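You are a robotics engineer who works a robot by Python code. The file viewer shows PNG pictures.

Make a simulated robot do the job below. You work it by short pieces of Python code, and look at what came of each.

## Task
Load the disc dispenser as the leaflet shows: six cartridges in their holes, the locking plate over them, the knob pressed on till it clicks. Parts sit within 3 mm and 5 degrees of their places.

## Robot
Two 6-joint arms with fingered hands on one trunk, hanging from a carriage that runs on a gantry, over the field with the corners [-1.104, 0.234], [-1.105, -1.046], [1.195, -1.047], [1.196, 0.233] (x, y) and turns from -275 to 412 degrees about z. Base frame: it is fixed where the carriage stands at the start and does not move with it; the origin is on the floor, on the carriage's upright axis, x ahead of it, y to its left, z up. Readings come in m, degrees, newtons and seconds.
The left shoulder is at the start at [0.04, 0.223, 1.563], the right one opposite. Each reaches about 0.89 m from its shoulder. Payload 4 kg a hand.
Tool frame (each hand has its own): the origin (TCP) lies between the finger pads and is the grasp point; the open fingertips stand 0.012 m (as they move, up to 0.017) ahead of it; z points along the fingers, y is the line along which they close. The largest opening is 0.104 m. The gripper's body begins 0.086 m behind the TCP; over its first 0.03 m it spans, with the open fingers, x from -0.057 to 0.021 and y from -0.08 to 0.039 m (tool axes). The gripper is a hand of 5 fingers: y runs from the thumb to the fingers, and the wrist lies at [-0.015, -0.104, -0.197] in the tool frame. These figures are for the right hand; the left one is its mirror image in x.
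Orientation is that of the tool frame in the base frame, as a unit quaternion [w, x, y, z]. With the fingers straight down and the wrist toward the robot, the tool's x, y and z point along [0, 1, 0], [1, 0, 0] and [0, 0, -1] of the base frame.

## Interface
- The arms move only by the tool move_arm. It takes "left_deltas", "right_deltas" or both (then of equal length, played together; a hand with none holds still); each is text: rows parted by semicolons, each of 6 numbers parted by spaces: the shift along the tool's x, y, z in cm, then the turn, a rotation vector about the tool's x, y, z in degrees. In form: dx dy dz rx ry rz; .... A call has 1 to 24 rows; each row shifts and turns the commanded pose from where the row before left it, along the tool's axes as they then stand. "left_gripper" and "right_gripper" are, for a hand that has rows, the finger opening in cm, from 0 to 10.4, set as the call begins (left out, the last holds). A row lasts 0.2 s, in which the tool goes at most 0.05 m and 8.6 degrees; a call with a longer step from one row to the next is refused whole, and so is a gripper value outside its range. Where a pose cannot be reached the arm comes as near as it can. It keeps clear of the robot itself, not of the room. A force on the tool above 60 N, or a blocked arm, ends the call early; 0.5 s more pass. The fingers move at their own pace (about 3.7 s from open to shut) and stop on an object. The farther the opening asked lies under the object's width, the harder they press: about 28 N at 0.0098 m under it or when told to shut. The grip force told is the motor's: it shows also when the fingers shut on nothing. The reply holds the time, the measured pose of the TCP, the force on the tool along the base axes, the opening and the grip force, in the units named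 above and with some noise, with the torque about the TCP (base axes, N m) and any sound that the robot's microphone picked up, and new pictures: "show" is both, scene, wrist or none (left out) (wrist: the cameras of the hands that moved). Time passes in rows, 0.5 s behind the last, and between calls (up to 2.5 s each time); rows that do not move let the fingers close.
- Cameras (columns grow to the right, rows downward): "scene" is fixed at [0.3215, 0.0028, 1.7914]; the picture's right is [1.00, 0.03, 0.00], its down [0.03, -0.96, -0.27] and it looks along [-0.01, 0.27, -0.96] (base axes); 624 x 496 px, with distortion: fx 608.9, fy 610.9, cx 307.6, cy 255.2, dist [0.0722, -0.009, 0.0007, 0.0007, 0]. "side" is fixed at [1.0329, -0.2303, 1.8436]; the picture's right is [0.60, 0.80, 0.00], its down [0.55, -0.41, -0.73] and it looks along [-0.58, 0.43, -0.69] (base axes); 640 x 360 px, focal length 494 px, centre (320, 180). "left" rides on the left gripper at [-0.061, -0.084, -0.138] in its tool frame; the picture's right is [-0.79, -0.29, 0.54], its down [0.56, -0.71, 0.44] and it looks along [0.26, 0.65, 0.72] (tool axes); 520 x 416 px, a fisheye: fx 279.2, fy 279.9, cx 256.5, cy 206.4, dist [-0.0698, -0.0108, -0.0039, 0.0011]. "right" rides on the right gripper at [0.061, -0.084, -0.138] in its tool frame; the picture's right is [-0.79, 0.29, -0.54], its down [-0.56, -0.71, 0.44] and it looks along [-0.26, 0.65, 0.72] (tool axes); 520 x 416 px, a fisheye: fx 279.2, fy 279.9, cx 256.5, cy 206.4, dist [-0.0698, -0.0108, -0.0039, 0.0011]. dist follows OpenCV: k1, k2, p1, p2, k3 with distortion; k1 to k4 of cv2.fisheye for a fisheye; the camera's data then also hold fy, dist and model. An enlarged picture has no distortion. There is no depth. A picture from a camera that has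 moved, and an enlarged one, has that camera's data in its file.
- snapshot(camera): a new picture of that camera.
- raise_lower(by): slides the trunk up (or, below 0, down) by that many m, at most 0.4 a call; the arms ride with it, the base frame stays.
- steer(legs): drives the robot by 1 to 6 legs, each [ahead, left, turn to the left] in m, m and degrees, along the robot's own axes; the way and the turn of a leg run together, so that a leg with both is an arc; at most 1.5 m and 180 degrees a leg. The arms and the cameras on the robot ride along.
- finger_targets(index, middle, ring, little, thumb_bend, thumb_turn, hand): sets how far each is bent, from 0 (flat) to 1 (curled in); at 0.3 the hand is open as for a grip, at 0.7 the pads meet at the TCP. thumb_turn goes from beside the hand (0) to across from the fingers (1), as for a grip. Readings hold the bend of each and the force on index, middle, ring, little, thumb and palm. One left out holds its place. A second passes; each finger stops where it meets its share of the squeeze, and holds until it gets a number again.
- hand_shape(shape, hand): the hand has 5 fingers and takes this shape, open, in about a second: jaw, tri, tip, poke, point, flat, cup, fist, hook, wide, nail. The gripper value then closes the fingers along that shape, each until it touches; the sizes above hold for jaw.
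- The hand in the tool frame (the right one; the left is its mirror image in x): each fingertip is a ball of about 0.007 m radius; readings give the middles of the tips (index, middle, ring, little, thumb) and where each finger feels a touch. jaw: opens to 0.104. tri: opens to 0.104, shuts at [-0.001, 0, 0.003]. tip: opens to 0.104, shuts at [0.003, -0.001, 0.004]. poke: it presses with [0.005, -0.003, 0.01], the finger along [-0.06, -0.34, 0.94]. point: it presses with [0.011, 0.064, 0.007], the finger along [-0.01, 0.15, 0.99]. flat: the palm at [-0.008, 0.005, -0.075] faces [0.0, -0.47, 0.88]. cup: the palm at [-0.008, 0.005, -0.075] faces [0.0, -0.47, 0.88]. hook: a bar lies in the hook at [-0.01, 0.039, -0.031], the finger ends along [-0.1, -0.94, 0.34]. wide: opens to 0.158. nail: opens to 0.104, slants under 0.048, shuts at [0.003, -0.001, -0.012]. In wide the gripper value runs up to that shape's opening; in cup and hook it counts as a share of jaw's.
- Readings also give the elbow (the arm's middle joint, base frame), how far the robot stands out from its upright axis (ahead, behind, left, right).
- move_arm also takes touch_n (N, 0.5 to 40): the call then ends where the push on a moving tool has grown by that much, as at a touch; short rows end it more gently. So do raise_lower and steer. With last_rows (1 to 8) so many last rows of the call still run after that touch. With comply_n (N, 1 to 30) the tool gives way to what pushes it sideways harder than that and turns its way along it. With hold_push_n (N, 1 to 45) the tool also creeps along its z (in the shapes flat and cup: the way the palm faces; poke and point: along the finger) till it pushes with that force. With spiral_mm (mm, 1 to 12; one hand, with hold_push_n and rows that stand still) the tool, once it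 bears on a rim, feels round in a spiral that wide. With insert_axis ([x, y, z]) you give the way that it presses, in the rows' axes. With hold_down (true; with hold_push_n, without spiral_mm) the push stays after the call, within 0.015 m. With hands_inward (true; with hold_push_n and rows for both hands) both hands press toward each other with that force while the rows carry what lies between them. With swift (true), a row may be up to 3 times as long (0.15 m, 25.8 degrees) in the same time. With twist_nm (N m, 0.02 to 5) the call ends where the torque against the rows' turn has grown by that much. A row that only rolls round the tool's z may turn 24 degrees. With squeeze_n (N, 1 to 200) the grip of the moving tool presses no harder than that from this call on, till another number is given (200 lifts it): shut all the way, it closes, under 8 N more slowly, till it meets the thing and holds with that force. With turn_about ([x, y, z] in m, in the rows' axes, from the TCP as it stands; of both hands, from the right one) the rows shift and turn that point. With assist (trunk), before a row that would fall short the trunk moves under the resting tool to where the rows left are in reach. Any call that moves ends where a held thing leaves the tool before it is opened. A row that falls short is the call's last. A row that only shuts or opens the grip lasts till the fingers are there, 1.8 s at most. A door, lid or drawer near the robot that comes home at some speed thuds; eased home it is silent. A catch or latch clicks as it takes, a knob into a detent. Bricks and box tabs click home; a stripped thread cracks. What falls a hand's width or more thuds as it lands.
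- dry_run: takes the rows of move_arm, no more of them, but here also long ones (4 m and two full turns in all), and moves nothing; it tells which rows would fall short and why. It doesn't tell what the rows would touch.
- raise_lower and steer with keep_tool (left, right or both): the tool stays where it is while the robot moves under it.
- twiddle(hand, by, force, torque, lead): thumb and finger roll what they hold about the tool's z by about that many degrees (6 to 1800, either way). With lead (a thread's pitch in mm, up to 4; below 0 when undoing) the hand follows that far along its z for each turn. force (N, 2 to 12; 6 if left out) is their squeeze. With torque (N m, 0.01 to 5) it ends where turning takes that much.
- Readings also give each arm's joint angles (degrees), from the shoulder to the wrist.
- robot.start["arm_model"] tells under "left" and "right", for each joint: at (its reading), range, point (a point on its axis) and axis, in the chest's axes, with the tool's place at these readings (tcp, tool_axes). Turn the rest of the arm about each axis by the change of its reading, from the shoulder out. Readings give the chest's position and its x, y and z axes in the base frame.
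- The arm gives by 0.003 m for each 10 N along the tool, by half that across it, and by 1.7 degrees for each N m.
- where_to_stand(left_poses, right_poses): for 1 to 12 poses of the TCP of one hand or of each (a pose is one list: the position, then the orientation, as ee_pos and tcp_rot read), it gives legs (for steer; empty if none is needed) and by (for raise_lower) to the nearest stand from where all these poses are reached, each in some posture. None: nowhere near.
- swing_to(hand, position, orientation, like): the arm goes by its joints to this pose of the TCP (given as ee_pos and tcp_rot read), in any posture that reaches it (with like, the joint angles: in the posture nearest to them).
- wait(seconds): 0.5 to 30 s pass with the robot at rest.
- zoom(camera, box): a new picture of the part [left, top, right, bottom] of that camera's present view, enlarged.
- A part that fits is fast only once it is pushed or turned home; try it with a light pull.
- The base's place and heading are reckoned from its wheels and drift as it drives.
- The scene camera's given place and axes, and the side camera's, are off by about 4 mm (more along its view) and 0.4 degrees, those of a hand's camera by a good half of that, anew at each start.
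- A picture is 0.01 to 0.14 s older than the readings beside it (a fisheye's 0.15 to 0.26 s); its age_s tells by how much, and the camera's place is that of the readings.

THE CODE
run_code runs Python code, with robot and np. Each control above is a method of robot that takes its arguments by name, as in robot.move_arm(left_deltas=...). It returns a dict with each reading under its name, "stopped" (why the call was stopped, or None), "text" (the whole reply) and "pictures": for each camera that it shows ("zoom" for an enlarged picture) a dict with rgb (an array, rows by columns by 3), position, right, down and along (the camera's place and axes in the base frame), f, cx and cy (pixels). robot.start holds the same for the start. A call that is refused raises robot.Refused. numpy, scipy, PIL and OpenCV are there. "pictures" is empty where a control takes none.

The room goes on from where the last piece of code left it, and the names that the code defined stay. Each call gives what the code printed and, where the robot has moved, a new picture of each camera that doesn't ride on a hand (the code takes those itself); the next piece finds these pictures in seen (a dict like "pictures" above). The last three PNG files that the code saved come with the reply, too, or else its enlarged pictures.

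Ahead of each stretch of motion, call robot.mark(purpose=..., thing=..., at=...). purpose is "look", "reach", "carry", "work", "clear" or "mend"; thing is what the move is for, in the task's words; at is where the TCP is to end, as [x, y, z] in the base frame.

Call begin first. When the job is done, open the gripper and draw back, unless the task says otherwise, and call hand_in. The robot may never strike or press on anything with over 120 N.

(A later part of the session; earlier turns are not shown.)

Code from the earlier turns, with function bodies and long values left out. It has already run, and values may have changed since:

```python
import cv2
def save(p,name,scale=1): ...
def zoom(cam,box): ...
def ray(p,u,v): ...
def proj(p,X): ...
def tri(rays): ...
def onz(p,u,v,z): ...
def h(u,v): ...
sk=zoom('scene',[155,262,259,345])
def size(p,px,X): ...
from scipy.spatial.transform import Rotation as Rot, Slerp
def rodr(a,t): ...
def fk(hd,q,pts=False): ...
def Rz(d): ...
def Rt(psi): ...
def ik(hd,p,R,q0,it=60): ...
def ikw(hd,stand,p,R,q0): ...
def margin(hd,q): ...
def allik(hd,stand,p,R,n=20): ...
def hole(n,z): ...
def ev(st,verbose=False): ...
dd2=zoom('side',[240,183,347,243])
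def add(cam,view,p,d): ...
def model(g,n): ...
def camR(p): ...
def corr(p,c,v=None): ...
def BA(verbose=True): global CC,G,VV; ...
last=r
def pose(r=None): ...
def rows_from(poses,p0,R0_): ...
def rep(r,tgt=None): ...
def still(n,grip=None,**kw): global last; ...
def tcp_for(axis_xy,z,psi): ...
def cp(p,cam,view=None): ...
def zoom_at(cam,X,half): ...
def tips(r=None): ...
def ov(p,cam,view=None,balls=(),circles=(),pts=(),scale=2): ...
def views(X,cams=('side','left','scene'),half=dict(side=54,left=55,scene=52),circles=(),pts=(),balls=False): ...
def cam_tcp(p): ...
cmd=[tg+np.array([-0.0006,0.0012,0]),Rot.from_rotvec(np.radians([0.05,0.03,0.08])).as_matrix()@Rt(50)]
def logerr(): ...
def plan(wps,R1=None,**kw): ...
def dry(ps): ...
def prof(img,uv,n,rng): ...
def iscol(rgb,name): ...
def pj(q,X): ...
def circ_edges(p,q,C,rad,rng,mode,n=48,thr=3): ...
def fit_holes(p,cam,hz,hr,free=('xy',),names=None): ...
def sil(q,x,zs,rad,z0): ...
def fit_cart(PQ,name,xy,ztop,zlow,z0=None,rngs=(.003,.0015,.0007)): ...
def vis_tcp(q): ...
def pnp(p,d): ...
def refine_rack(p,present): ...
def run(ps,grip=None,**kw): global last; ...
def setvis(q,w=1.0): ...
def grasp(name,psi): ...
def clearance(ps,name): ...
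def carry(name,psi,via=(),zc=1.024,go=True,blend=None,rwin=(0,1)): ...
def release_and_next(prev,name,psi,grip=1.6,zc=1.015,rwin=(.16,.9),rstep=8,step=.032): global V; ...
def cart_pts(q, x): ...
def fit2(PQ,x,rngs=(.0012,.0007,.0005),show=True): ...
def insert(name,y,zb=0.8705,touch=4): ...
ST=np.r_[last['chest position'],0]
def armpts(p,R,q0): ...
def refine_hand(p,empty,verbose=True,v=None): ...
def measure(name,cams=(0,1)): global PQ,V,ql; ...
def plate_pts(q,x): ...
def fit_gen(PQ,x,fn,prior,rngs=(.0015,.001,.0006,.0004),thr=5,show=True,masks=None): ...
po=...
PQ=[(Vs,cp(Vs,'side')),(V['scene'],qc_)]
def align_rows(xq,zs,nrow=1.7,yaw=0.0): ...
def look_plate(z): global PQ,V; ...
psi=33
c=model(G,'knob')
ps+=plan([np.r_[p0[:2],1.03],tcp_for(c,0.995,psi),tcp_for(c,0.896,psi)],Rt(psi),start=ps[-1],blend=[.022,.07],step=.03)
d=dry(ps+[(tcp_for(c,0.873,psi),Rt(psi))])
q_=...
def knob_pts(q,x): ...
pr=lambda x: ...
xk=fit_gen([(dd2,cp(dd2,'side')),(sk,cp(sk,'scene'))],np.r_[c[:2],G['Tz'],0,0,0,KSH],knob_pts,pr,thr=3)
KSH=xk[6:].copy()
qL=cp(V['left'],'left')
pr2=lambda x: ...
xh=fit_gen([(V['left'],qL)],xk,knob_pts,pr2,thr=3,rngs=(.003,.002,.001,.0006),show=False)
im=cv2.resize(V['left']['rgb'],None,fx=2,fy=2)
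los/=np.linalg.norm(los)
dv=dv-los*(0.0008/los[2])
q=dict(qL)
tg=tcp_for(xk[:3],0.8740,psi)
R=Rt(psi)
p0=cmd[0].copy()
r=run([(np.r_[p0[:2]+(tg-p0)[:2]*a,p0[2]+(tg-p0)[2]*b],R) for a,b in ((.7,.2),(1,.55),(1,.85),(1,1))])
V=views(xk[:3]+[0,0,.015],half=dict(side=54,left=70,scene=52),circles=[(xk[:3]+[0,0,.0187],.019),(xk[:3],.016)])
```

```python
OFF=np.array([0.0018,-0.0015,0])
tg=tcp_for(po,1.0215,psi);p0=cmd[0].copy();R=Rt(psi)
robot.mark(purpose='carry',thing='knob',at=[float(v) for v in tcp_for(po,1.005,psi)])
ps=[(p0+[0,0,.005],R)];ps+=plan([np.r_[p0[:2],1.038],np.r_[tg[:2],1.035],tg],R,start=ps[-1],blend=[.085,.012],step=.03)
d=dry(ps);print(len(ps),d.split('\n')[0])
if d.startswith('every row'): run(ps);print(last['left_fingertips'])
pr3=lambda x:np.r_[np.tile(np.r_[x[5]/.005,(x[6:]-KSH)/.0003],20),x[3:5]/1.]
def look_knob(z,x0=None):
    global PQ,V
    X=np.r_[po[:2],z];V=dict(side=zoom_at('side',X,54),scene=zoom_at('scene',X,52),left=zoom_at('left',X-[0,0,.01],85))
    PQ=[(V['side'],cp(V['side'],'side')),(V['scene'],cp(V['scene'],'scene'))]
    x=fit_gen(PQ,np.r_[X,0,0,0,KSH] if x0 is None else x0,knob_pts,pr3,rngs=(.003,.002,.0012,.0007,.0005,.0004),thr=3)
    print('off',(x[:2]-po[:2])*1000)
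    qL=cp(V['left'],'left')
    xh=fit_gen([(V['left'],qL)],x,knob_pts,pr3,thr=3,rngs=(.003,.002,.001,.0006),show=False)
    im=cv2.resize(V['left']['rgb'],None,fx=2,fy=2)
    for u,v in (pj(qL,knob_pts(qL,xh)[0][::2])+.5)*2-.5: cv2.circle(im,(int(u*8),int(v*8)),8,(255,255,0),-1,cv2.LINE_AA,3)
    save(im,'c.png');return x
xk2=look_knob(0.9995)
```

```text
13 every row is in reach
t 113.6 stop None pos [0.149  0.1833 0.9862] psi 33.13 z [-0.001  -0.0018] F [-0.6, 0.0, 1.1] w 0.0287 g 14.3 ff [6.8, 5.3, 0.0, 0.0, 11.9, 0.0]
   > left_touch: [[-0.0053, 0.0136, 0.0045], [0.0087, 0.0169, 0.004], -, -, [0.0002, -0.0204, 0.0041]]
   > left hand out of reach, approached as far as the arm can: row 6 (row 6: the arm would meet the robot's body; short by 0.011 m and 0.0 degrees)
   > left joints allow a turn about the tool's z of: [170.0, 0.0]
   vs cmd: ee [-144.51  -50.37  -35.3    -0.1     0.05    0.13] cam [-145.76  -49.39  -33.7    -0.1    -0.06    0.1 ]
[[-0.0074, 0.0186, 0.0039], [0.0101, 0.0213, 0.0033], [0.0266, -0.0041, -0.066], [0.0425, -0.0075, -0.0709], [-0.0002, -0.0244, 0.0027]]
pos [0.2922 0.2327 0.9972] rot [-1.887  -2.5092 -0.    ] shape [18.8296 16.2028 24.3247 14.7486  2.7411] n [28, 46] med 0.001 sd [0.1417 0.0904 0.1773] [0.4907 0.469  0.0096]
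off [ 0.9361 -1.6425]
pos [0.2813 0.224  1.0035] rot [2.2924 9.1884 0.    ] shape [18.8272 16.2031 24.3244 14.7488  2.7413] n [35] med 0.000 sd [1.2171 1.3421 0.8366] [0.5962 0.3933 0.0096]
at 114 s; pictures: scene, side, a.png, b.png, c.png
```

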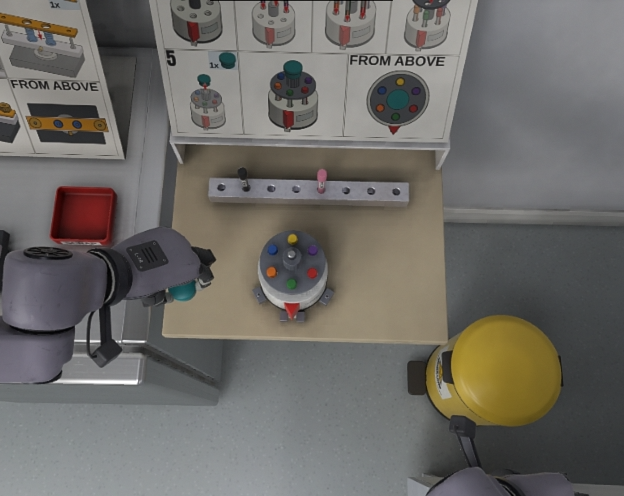

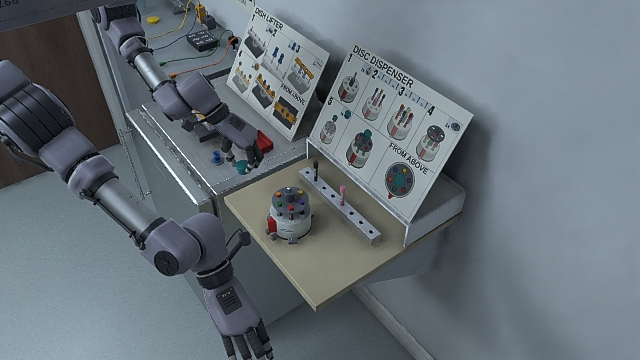

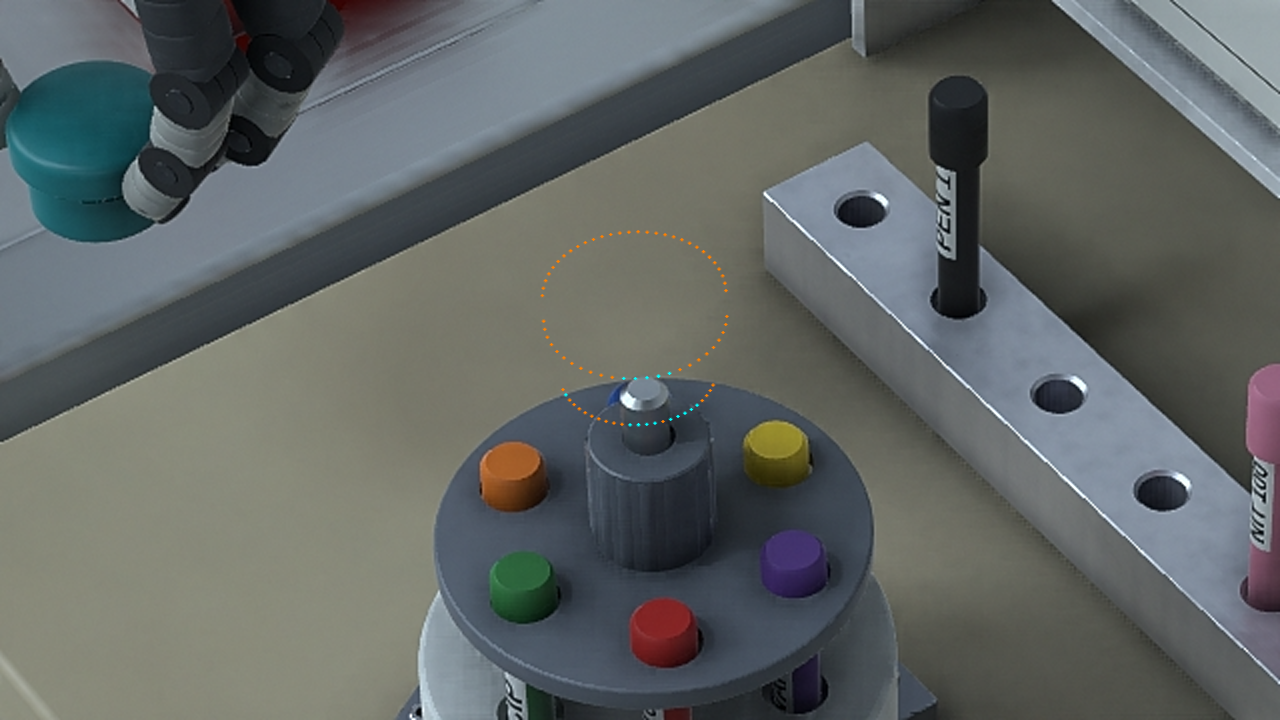

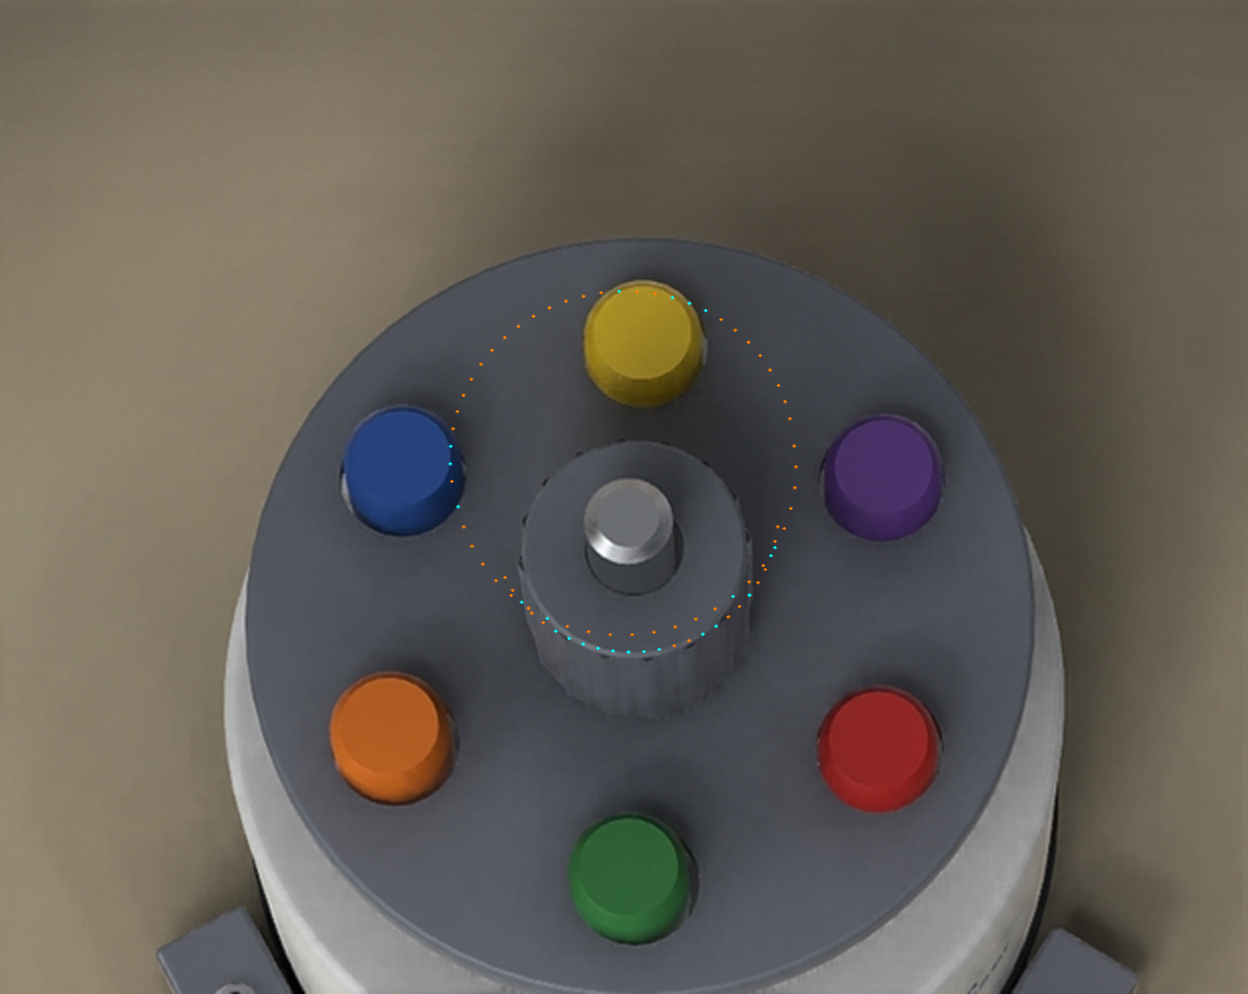

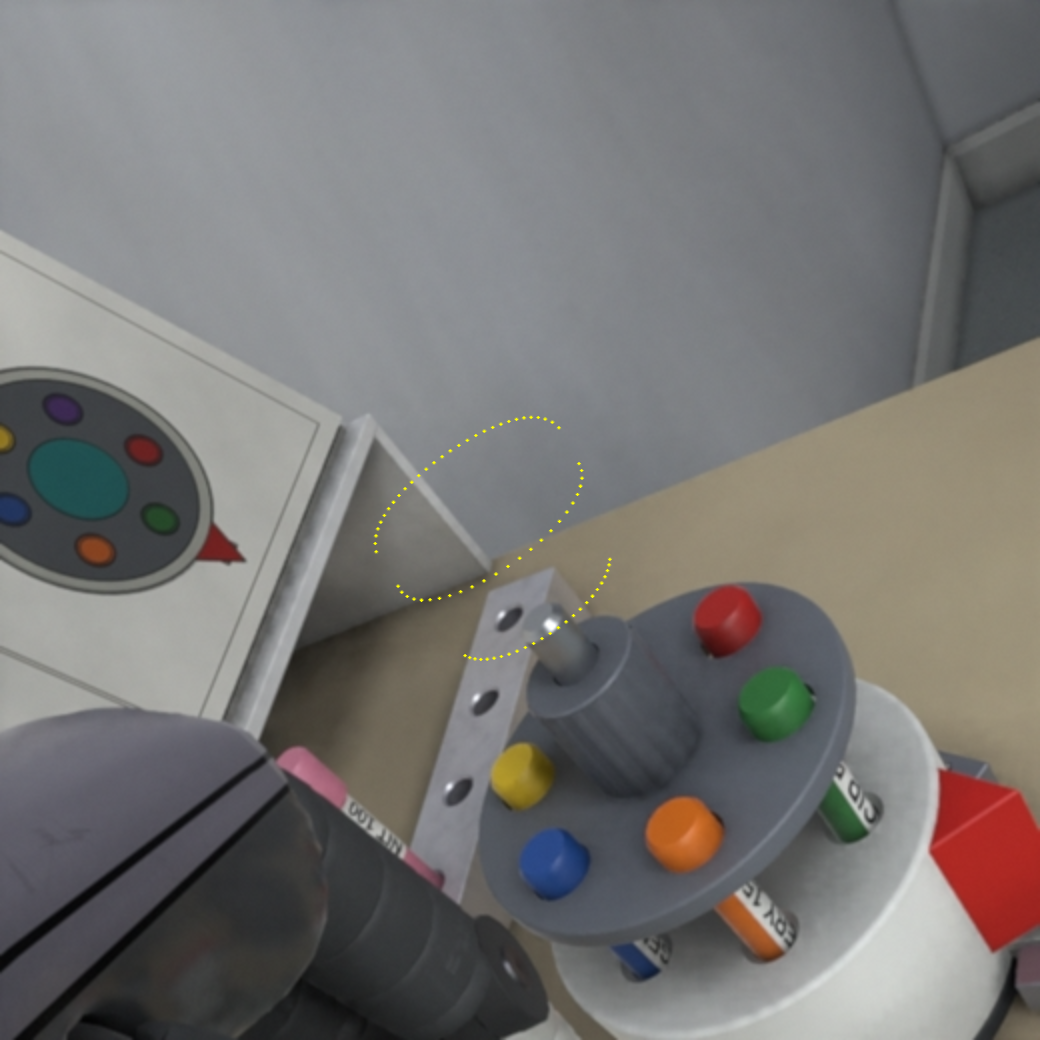

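```python
cmd[0]=pose()[0]+[.0003,.0015,.001];psi=22
tg=tcp_for(po,1.0215,psi)
robot.mark(purpose='carry',thing='knob',at=[float(v) for v in tcp_for(po,1.005,psi)])
ps=plan([[0.20,0.218,1.008],np.r_[tg[:2],1.04],tg],Rt(psi),blend=[.04,.014],step=.03,rwin=(0,.8))
d=dry(ps);print(len(ps),d.split('\n')[0]);print(np.array([p for p,R in ps]))
if d.startswith('every row'):
    run(ps);print(last['left_fingertips'])
    xk2=look_knob(0.9995)
```

```text
8 every row is in reach
[[0.1571 0.1899 0.9904]
 [0.1738 0.2007 0.9972]
 [0.1974 0.2127 1.0064]
 [0.2225 0.221  1.0156]
 [0.2486 0.2259 1.0247]
 [0.2749 0.2302 1.0337]
 [0.2927 0.2331 1.0313]
 [0.2933 0.2333 1.0215]]
t 115.6 stop None pos [0.2916 0.2348 1.0175] psi 22.02 z [-0.0005  0.0028] F [0.2, -0.6, -0.3] w 0.0287 g 14.0 ff [6.7, 5.3, 0.1, 0.0, 12.0, 0.0]
   > left_touch: [[-0.0049, 0.0137, 0.0052], [0.0091, 0.0163, 0.0039], -, -, [0.0005, -0.0199, 0.0037]]
   > left joints allow a turn about the tool's z of: [140.0, -110.0]
   vs cmd: ee [-1.74  1.55 -4.    0.16  0.03  0.02] cam [-1.54  2.46 -2.1   0.2   0.13 -0.01]
[[-0.0067, 0.0179, 0.004], [0.0101, 0.0213, 0.0033], [0.0266, -0.0041, -0.066], [0.0425, -0.0075, -0.0709], [-0.0002, -0.0244, 0.0027]]
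pos [0.2903 0.239  0.9981] rot [ 1.1189 -0.2603  0.    ] shape [18.829  16.2043 24.3247 14.7495  2.7412] n [115, 61] med 0.010 sd [0.0829 0.0742 0.0786] [0.232  0.2566 0.0096]
off [-0.9679  4.6744]
pos [0.2889 0.2389 0.9978] rot [1.7425 0.7395 0.    ] shape [18.8264 16.2035 24.3246 14.7491  2.7413] n [109] med 0.003 sd [0.1291 0.133  0.2346] [0.2175 0.3708 0.0096]
at 116 s; pictures: scene, side, a.png, b.png, c.png
```

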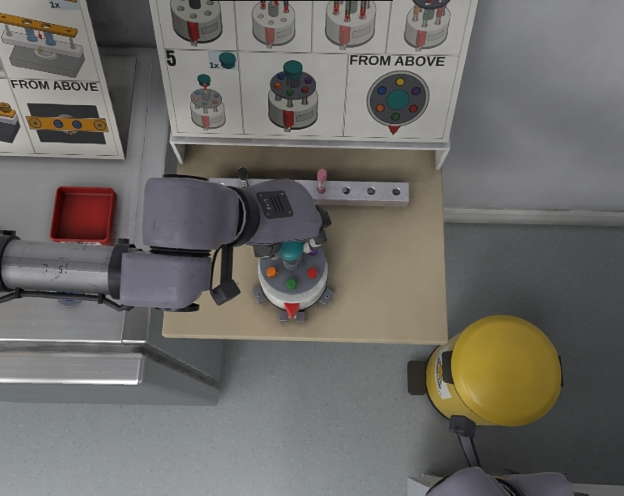

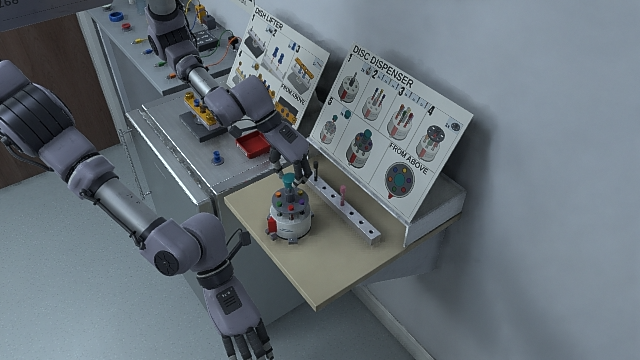

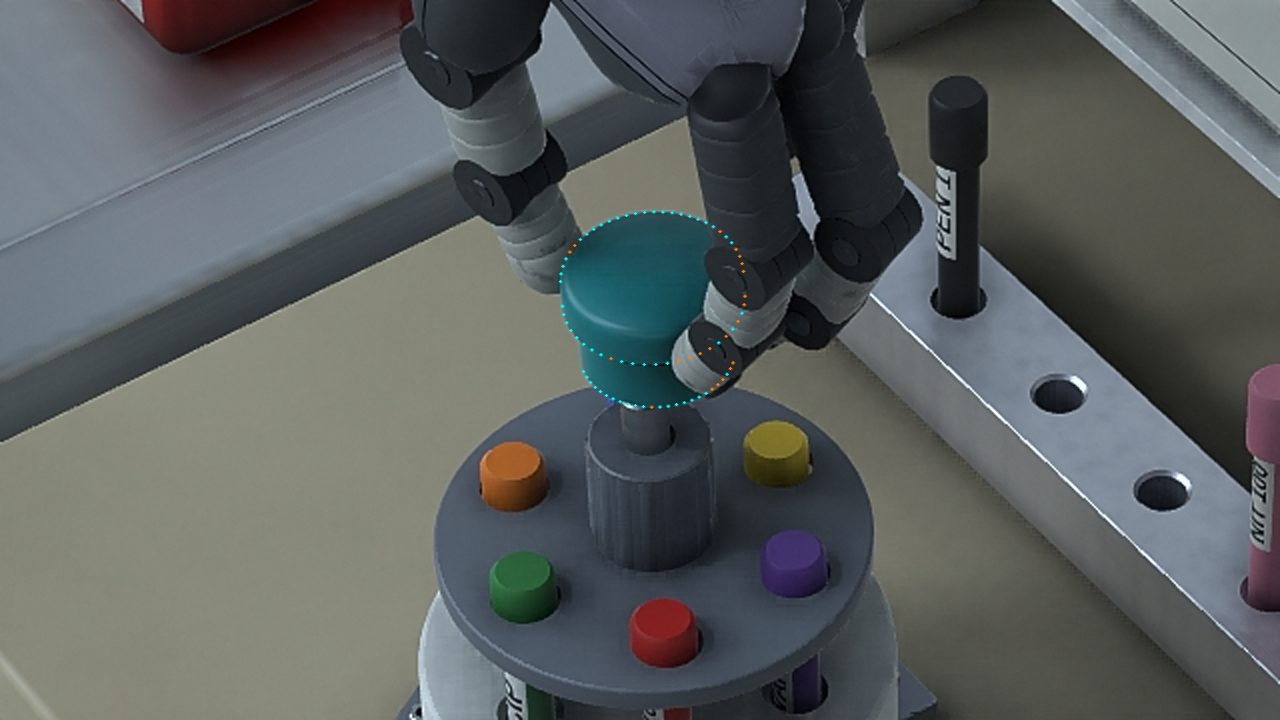

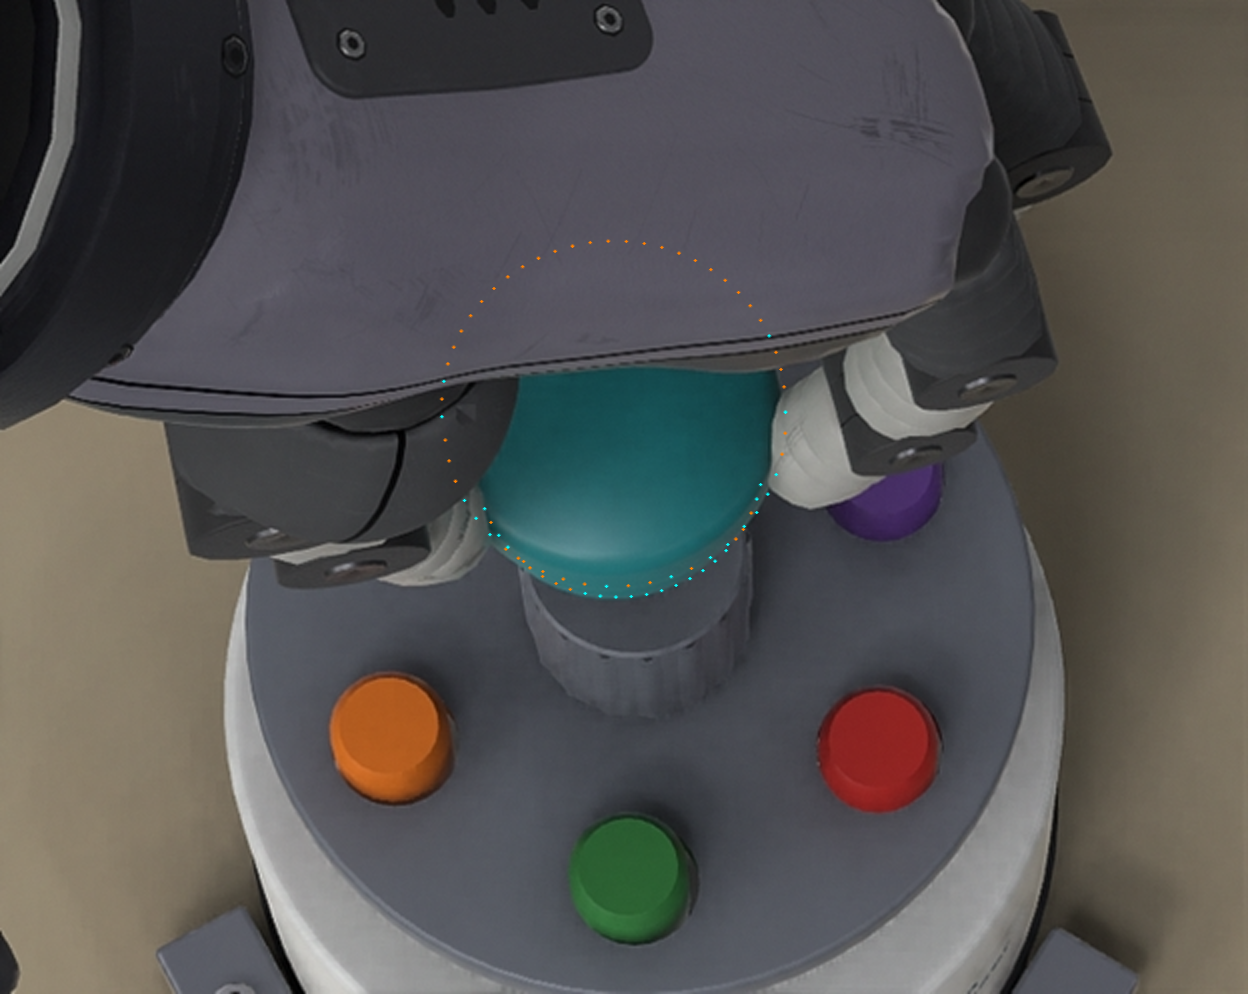

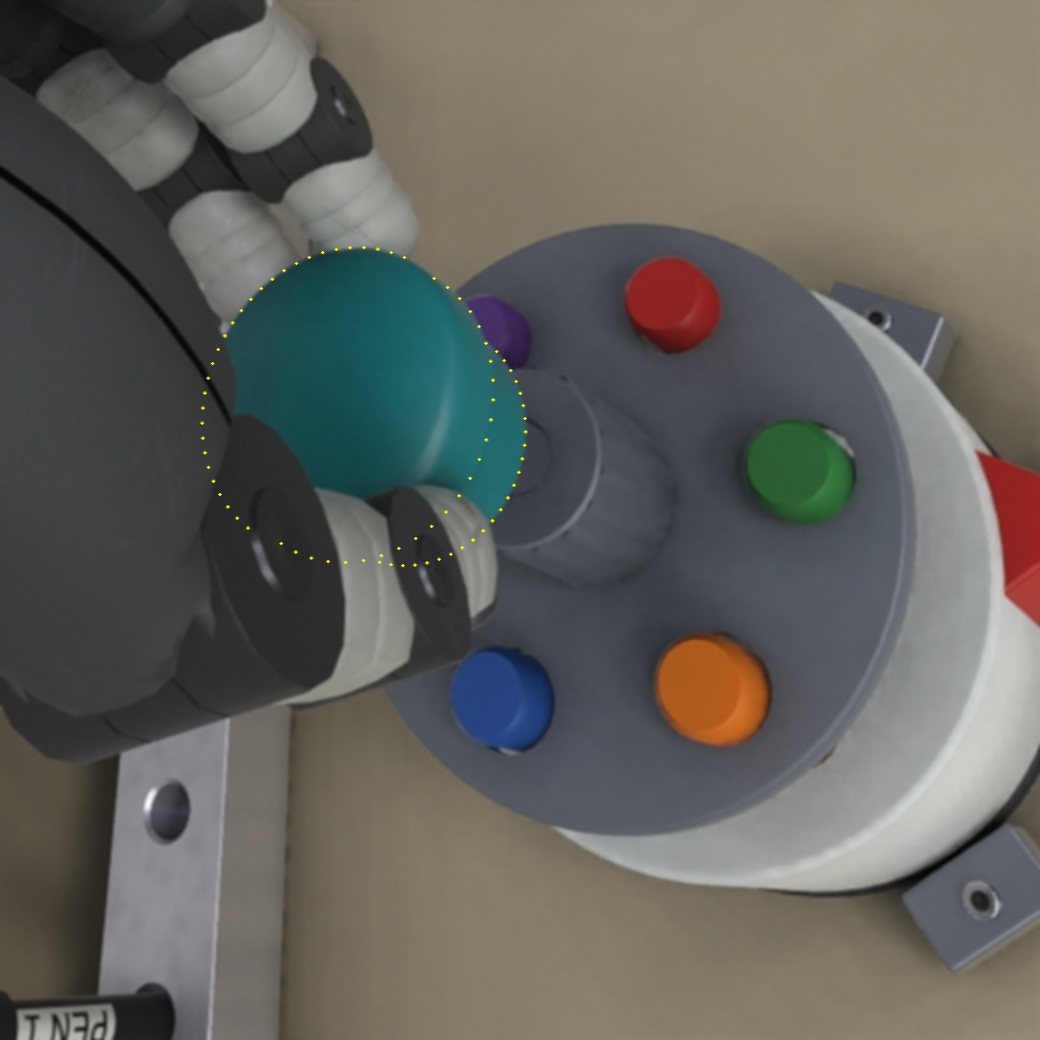

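```python
pn=tri([ray(PQ[0][1],*h(644,391)),ray(PQ[1][1],*h(628,516))]);print(pn,po)
po=np.r_[pn[0][:2],po[2]]
xk3=xk2.copy();xk3[3:5]=np.radians([1.3,0])
ps=align_rows(xk3,[.9973,.9955,.9935,.9915,.9897,.988,.986,.984,.982,.980,.9785,.977],nrow=2)
robot.mark(purpose='carry',thing='knob',at=[float(v) for v in ps[-1][0]])
run(ps,touch_n=5);print(last['left_fingertips'],last['left_torque'])
zk=0.977+cmd[0][2]-ps[-1][0][2];print(zk)
xk4=look_knob(max(zk,.9775))
```

```text
(array([0.2913, 0.2346, 0.9904]), [4.03309321342479e-05, 4.033093213447167e-05]) [0.2913 0.2344 0.9911]
t 119.0 stop stopped in row 12 (left hand): the force on the tool changed by as much as was asked; the commanded pose now lies on the row's line, as far along as the tool got pos [0.2936 0.23   0.9999] psi 22.17 z [ 0.001 -0.02 ] F [-0.7, 2.9, 1.4] w 0.0273 g 19.5 ff [9.7, 8.4, 0.0, 0.0, 17.3, 0.0]
   > left_touch: [[-0.0045, 0.0143, 0.0041], [0.0085, 0.0156, 0.0037], -, -, [0.0014, -0.0202, 0.0028]]
   > left joints allow a turn about the tool's z of: [150.0, -120.0]
   > heard: snap
   > stopped in row 12 (left hand): the force on the tool changed by as much as was asked; the commanded pose now lies on the row's line, as far along as the tool got
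   vs cmd: ee [-0.72  0.68 -0.6   0.16 -0.06  0.18] cam [-0.92  2.16 -1.06  0.12  0.02  0.08]
   cmd reset [0.2953 0.2285 1.0039]
[[-0.0067, 0.0179, 0.004], [0.0101, 0.0213, 0.0033], [0.0266, -0.0041, -0.066], [0.0425, -0.0075, -0.0709], [-0.0003, -0.0242, 0.0029]] [0.01, -0.01, 0.0]
0.9804024361669659
pos [0.2916 0.2341 0.9791] rot [ 0.2209  0.0561 -0.    ] shape [18.828  16.2054 24.3246 14.7504  2.7412] n [119, 65] med 0.014 sd [0.089  0.0615 0.0812] [0.2233 0.2771 0.0096]
off [ 0.272  -0.4439]
pos [0.2909 0.2349 0.9777] rot [1.0043 0.111  0.    ] shape [18.8275 16.2028 24.3242 14.7492  2.7416] n [103] med 0.001 sd [0.1426 0.1188 0.2109] [0.2169 0.3679 0.0096]
at 119 s; pictures: scene, side, a.png, b.png, c.png
```

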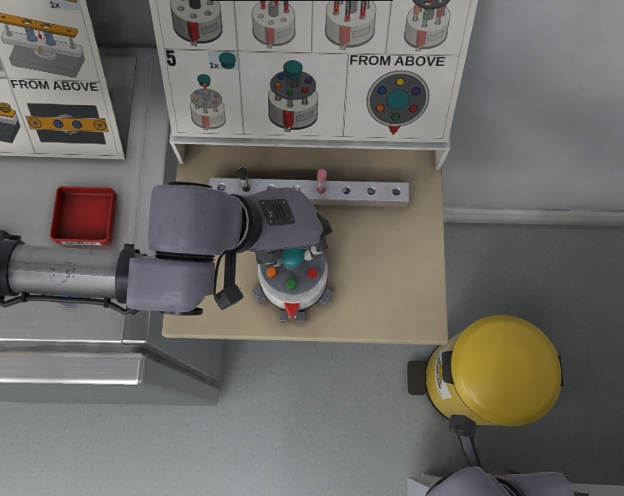

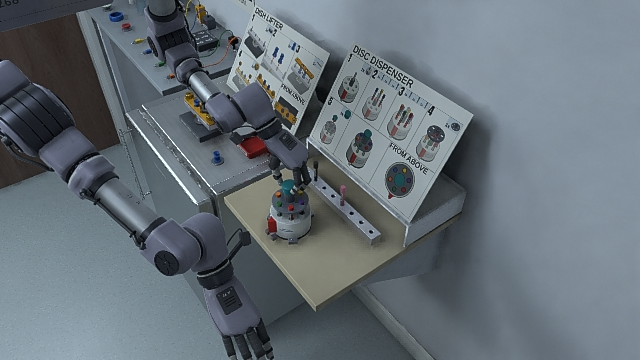

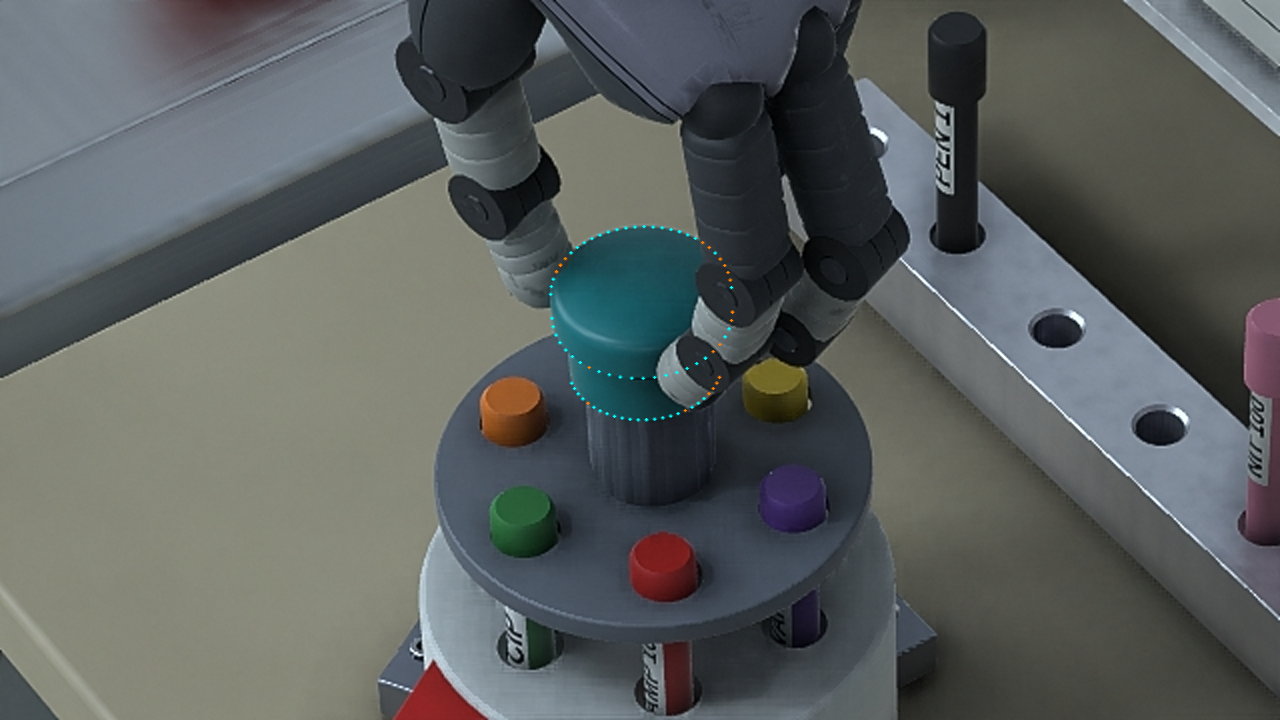

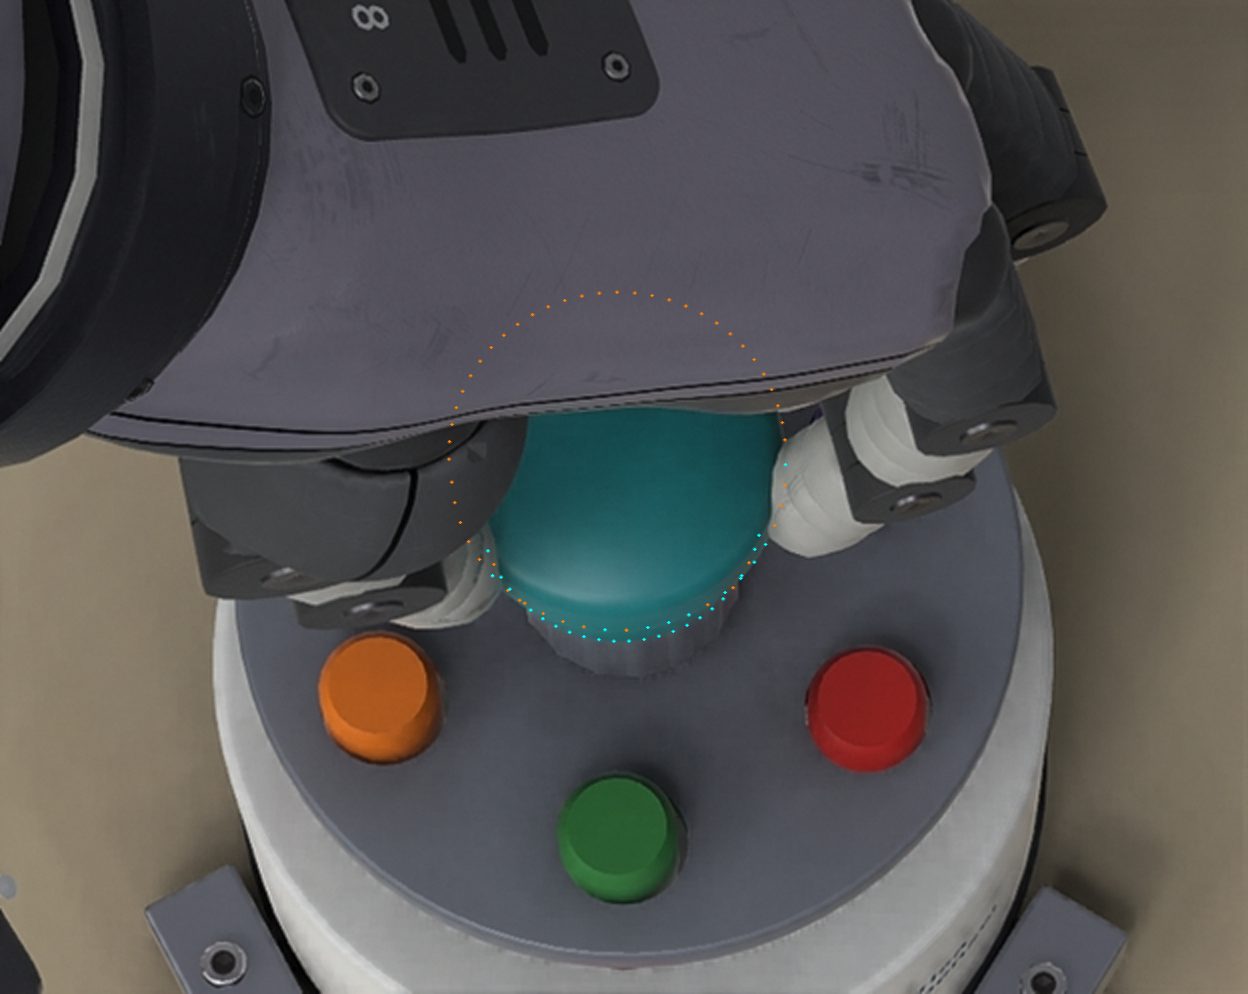

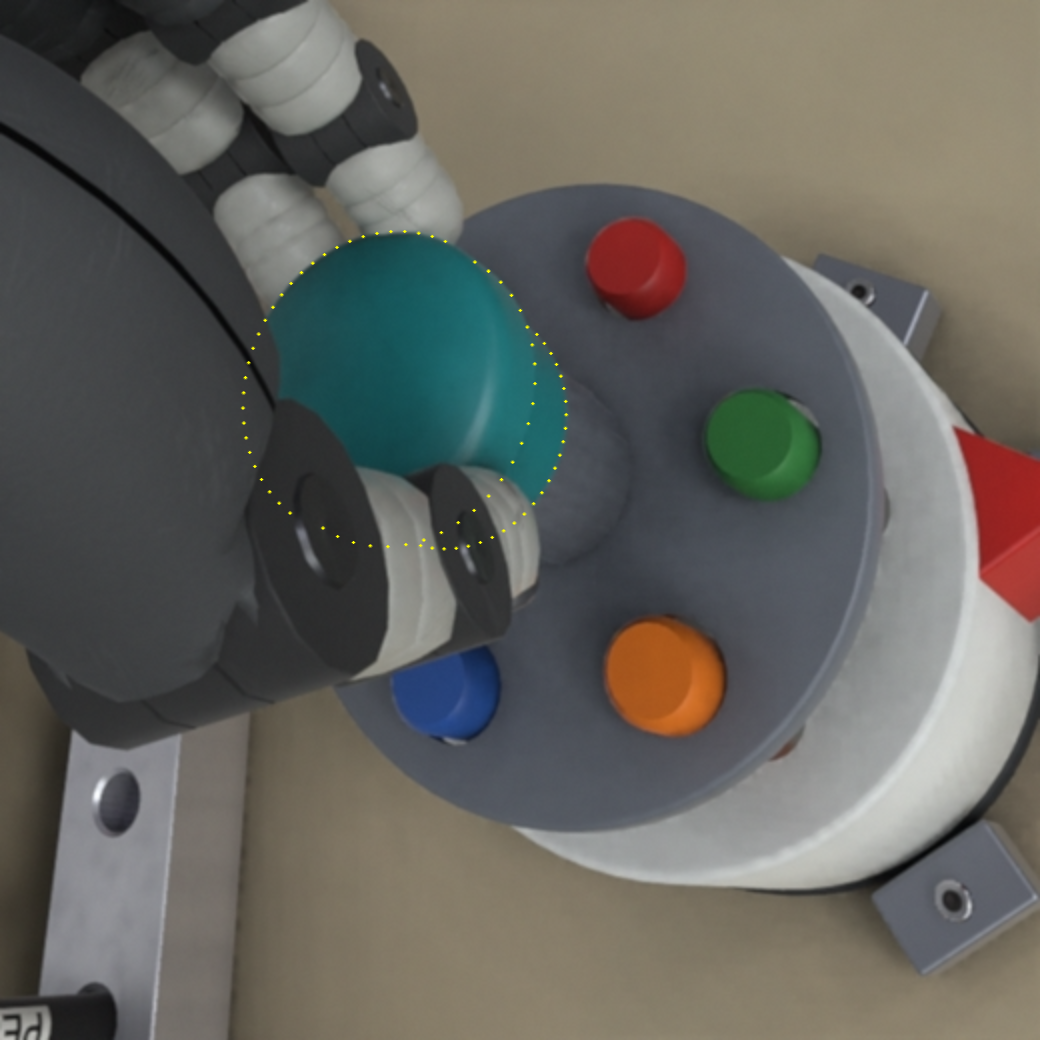

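```python
p0=cmd[0].copy()
ps=[(p0+[0,.0006,-.0008*k],cmd[1]) for k in range(1,8)]
robot.mark(purpose='work',thing='knob',at=[float(v) for v in pose()[0]-[0,0,.002]])
run(ps,touch_n=11);print(last['left_fingertips'],last['left_torque'])
xk5=look_knob(.978)
```

```text
t 120.8 stop stopped in row 6 (left hand): the force on the tool changed by as much as was asked; the commanded pose now lies on the row's line, as far along as the tool got pos [0.2937 0.2303 0.9998] psi 22.17 z [-0.0001 -0.0216] F [-1.7, -0.6, 2.3] w 0.0271 g 19.9 ff [9.8, 7.8, 0.0, 0.0, 18.7, 0.1]
   > left_touch: [[-0.0041, 0.0138, 0.0044], [0.009, 0.0154, 0.0037], -, -, [0.0013, -0.0205, 0.0049]]
   > left joints allow a turn about the tool's z of: [150.0, -120.0]
   > stopped in row 6 (left hand): the force on the tool changed by as much as was asked; the commanded pose now lies on the row's line, as far along as the tool got
   vs cmd: ee [-1.64  1.25  1.5   0.06  0.01  0.17] cam [-0.94  2.13  2.13 -0.07  0.06  0.08]
   cmd reset [0.2954 0.2288 1.0038]
[[-0.0067, 0.0179, 0.004], [0.0098, 0.0202, 0.0029], [0.0266, -0.0041, -0.066], [0.0425, -0.0075, -0.0709], [-0.0003, -0.0242, 0.0029]] [0.01, 0.0, -0.03]
pos [0.2918 0.2342 0.9792] rot [ 0.3977 -0.4354 -0.    ] shape [18.8288 16.2046 24.3246 14.7497  2.7411] n [114, 71] med 0.007 sd [0.083  0.0623 0.0692] [0.2392 0.271  0.0096]
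off [ 0.467  -0.4024]
pos [0.2918 0.2339 0.9782] rot [ 1.0301  0.0782 -0.    ] shape [18.8268 16.2032 24.3245 14.7491  2.7414] n [106] med 0.001 sd [0.1419 0.1325 0.2449] [0.2103 0.348  0.0096]
at 121 s; pictures: scene, side, a.png, b.png, c.png
```

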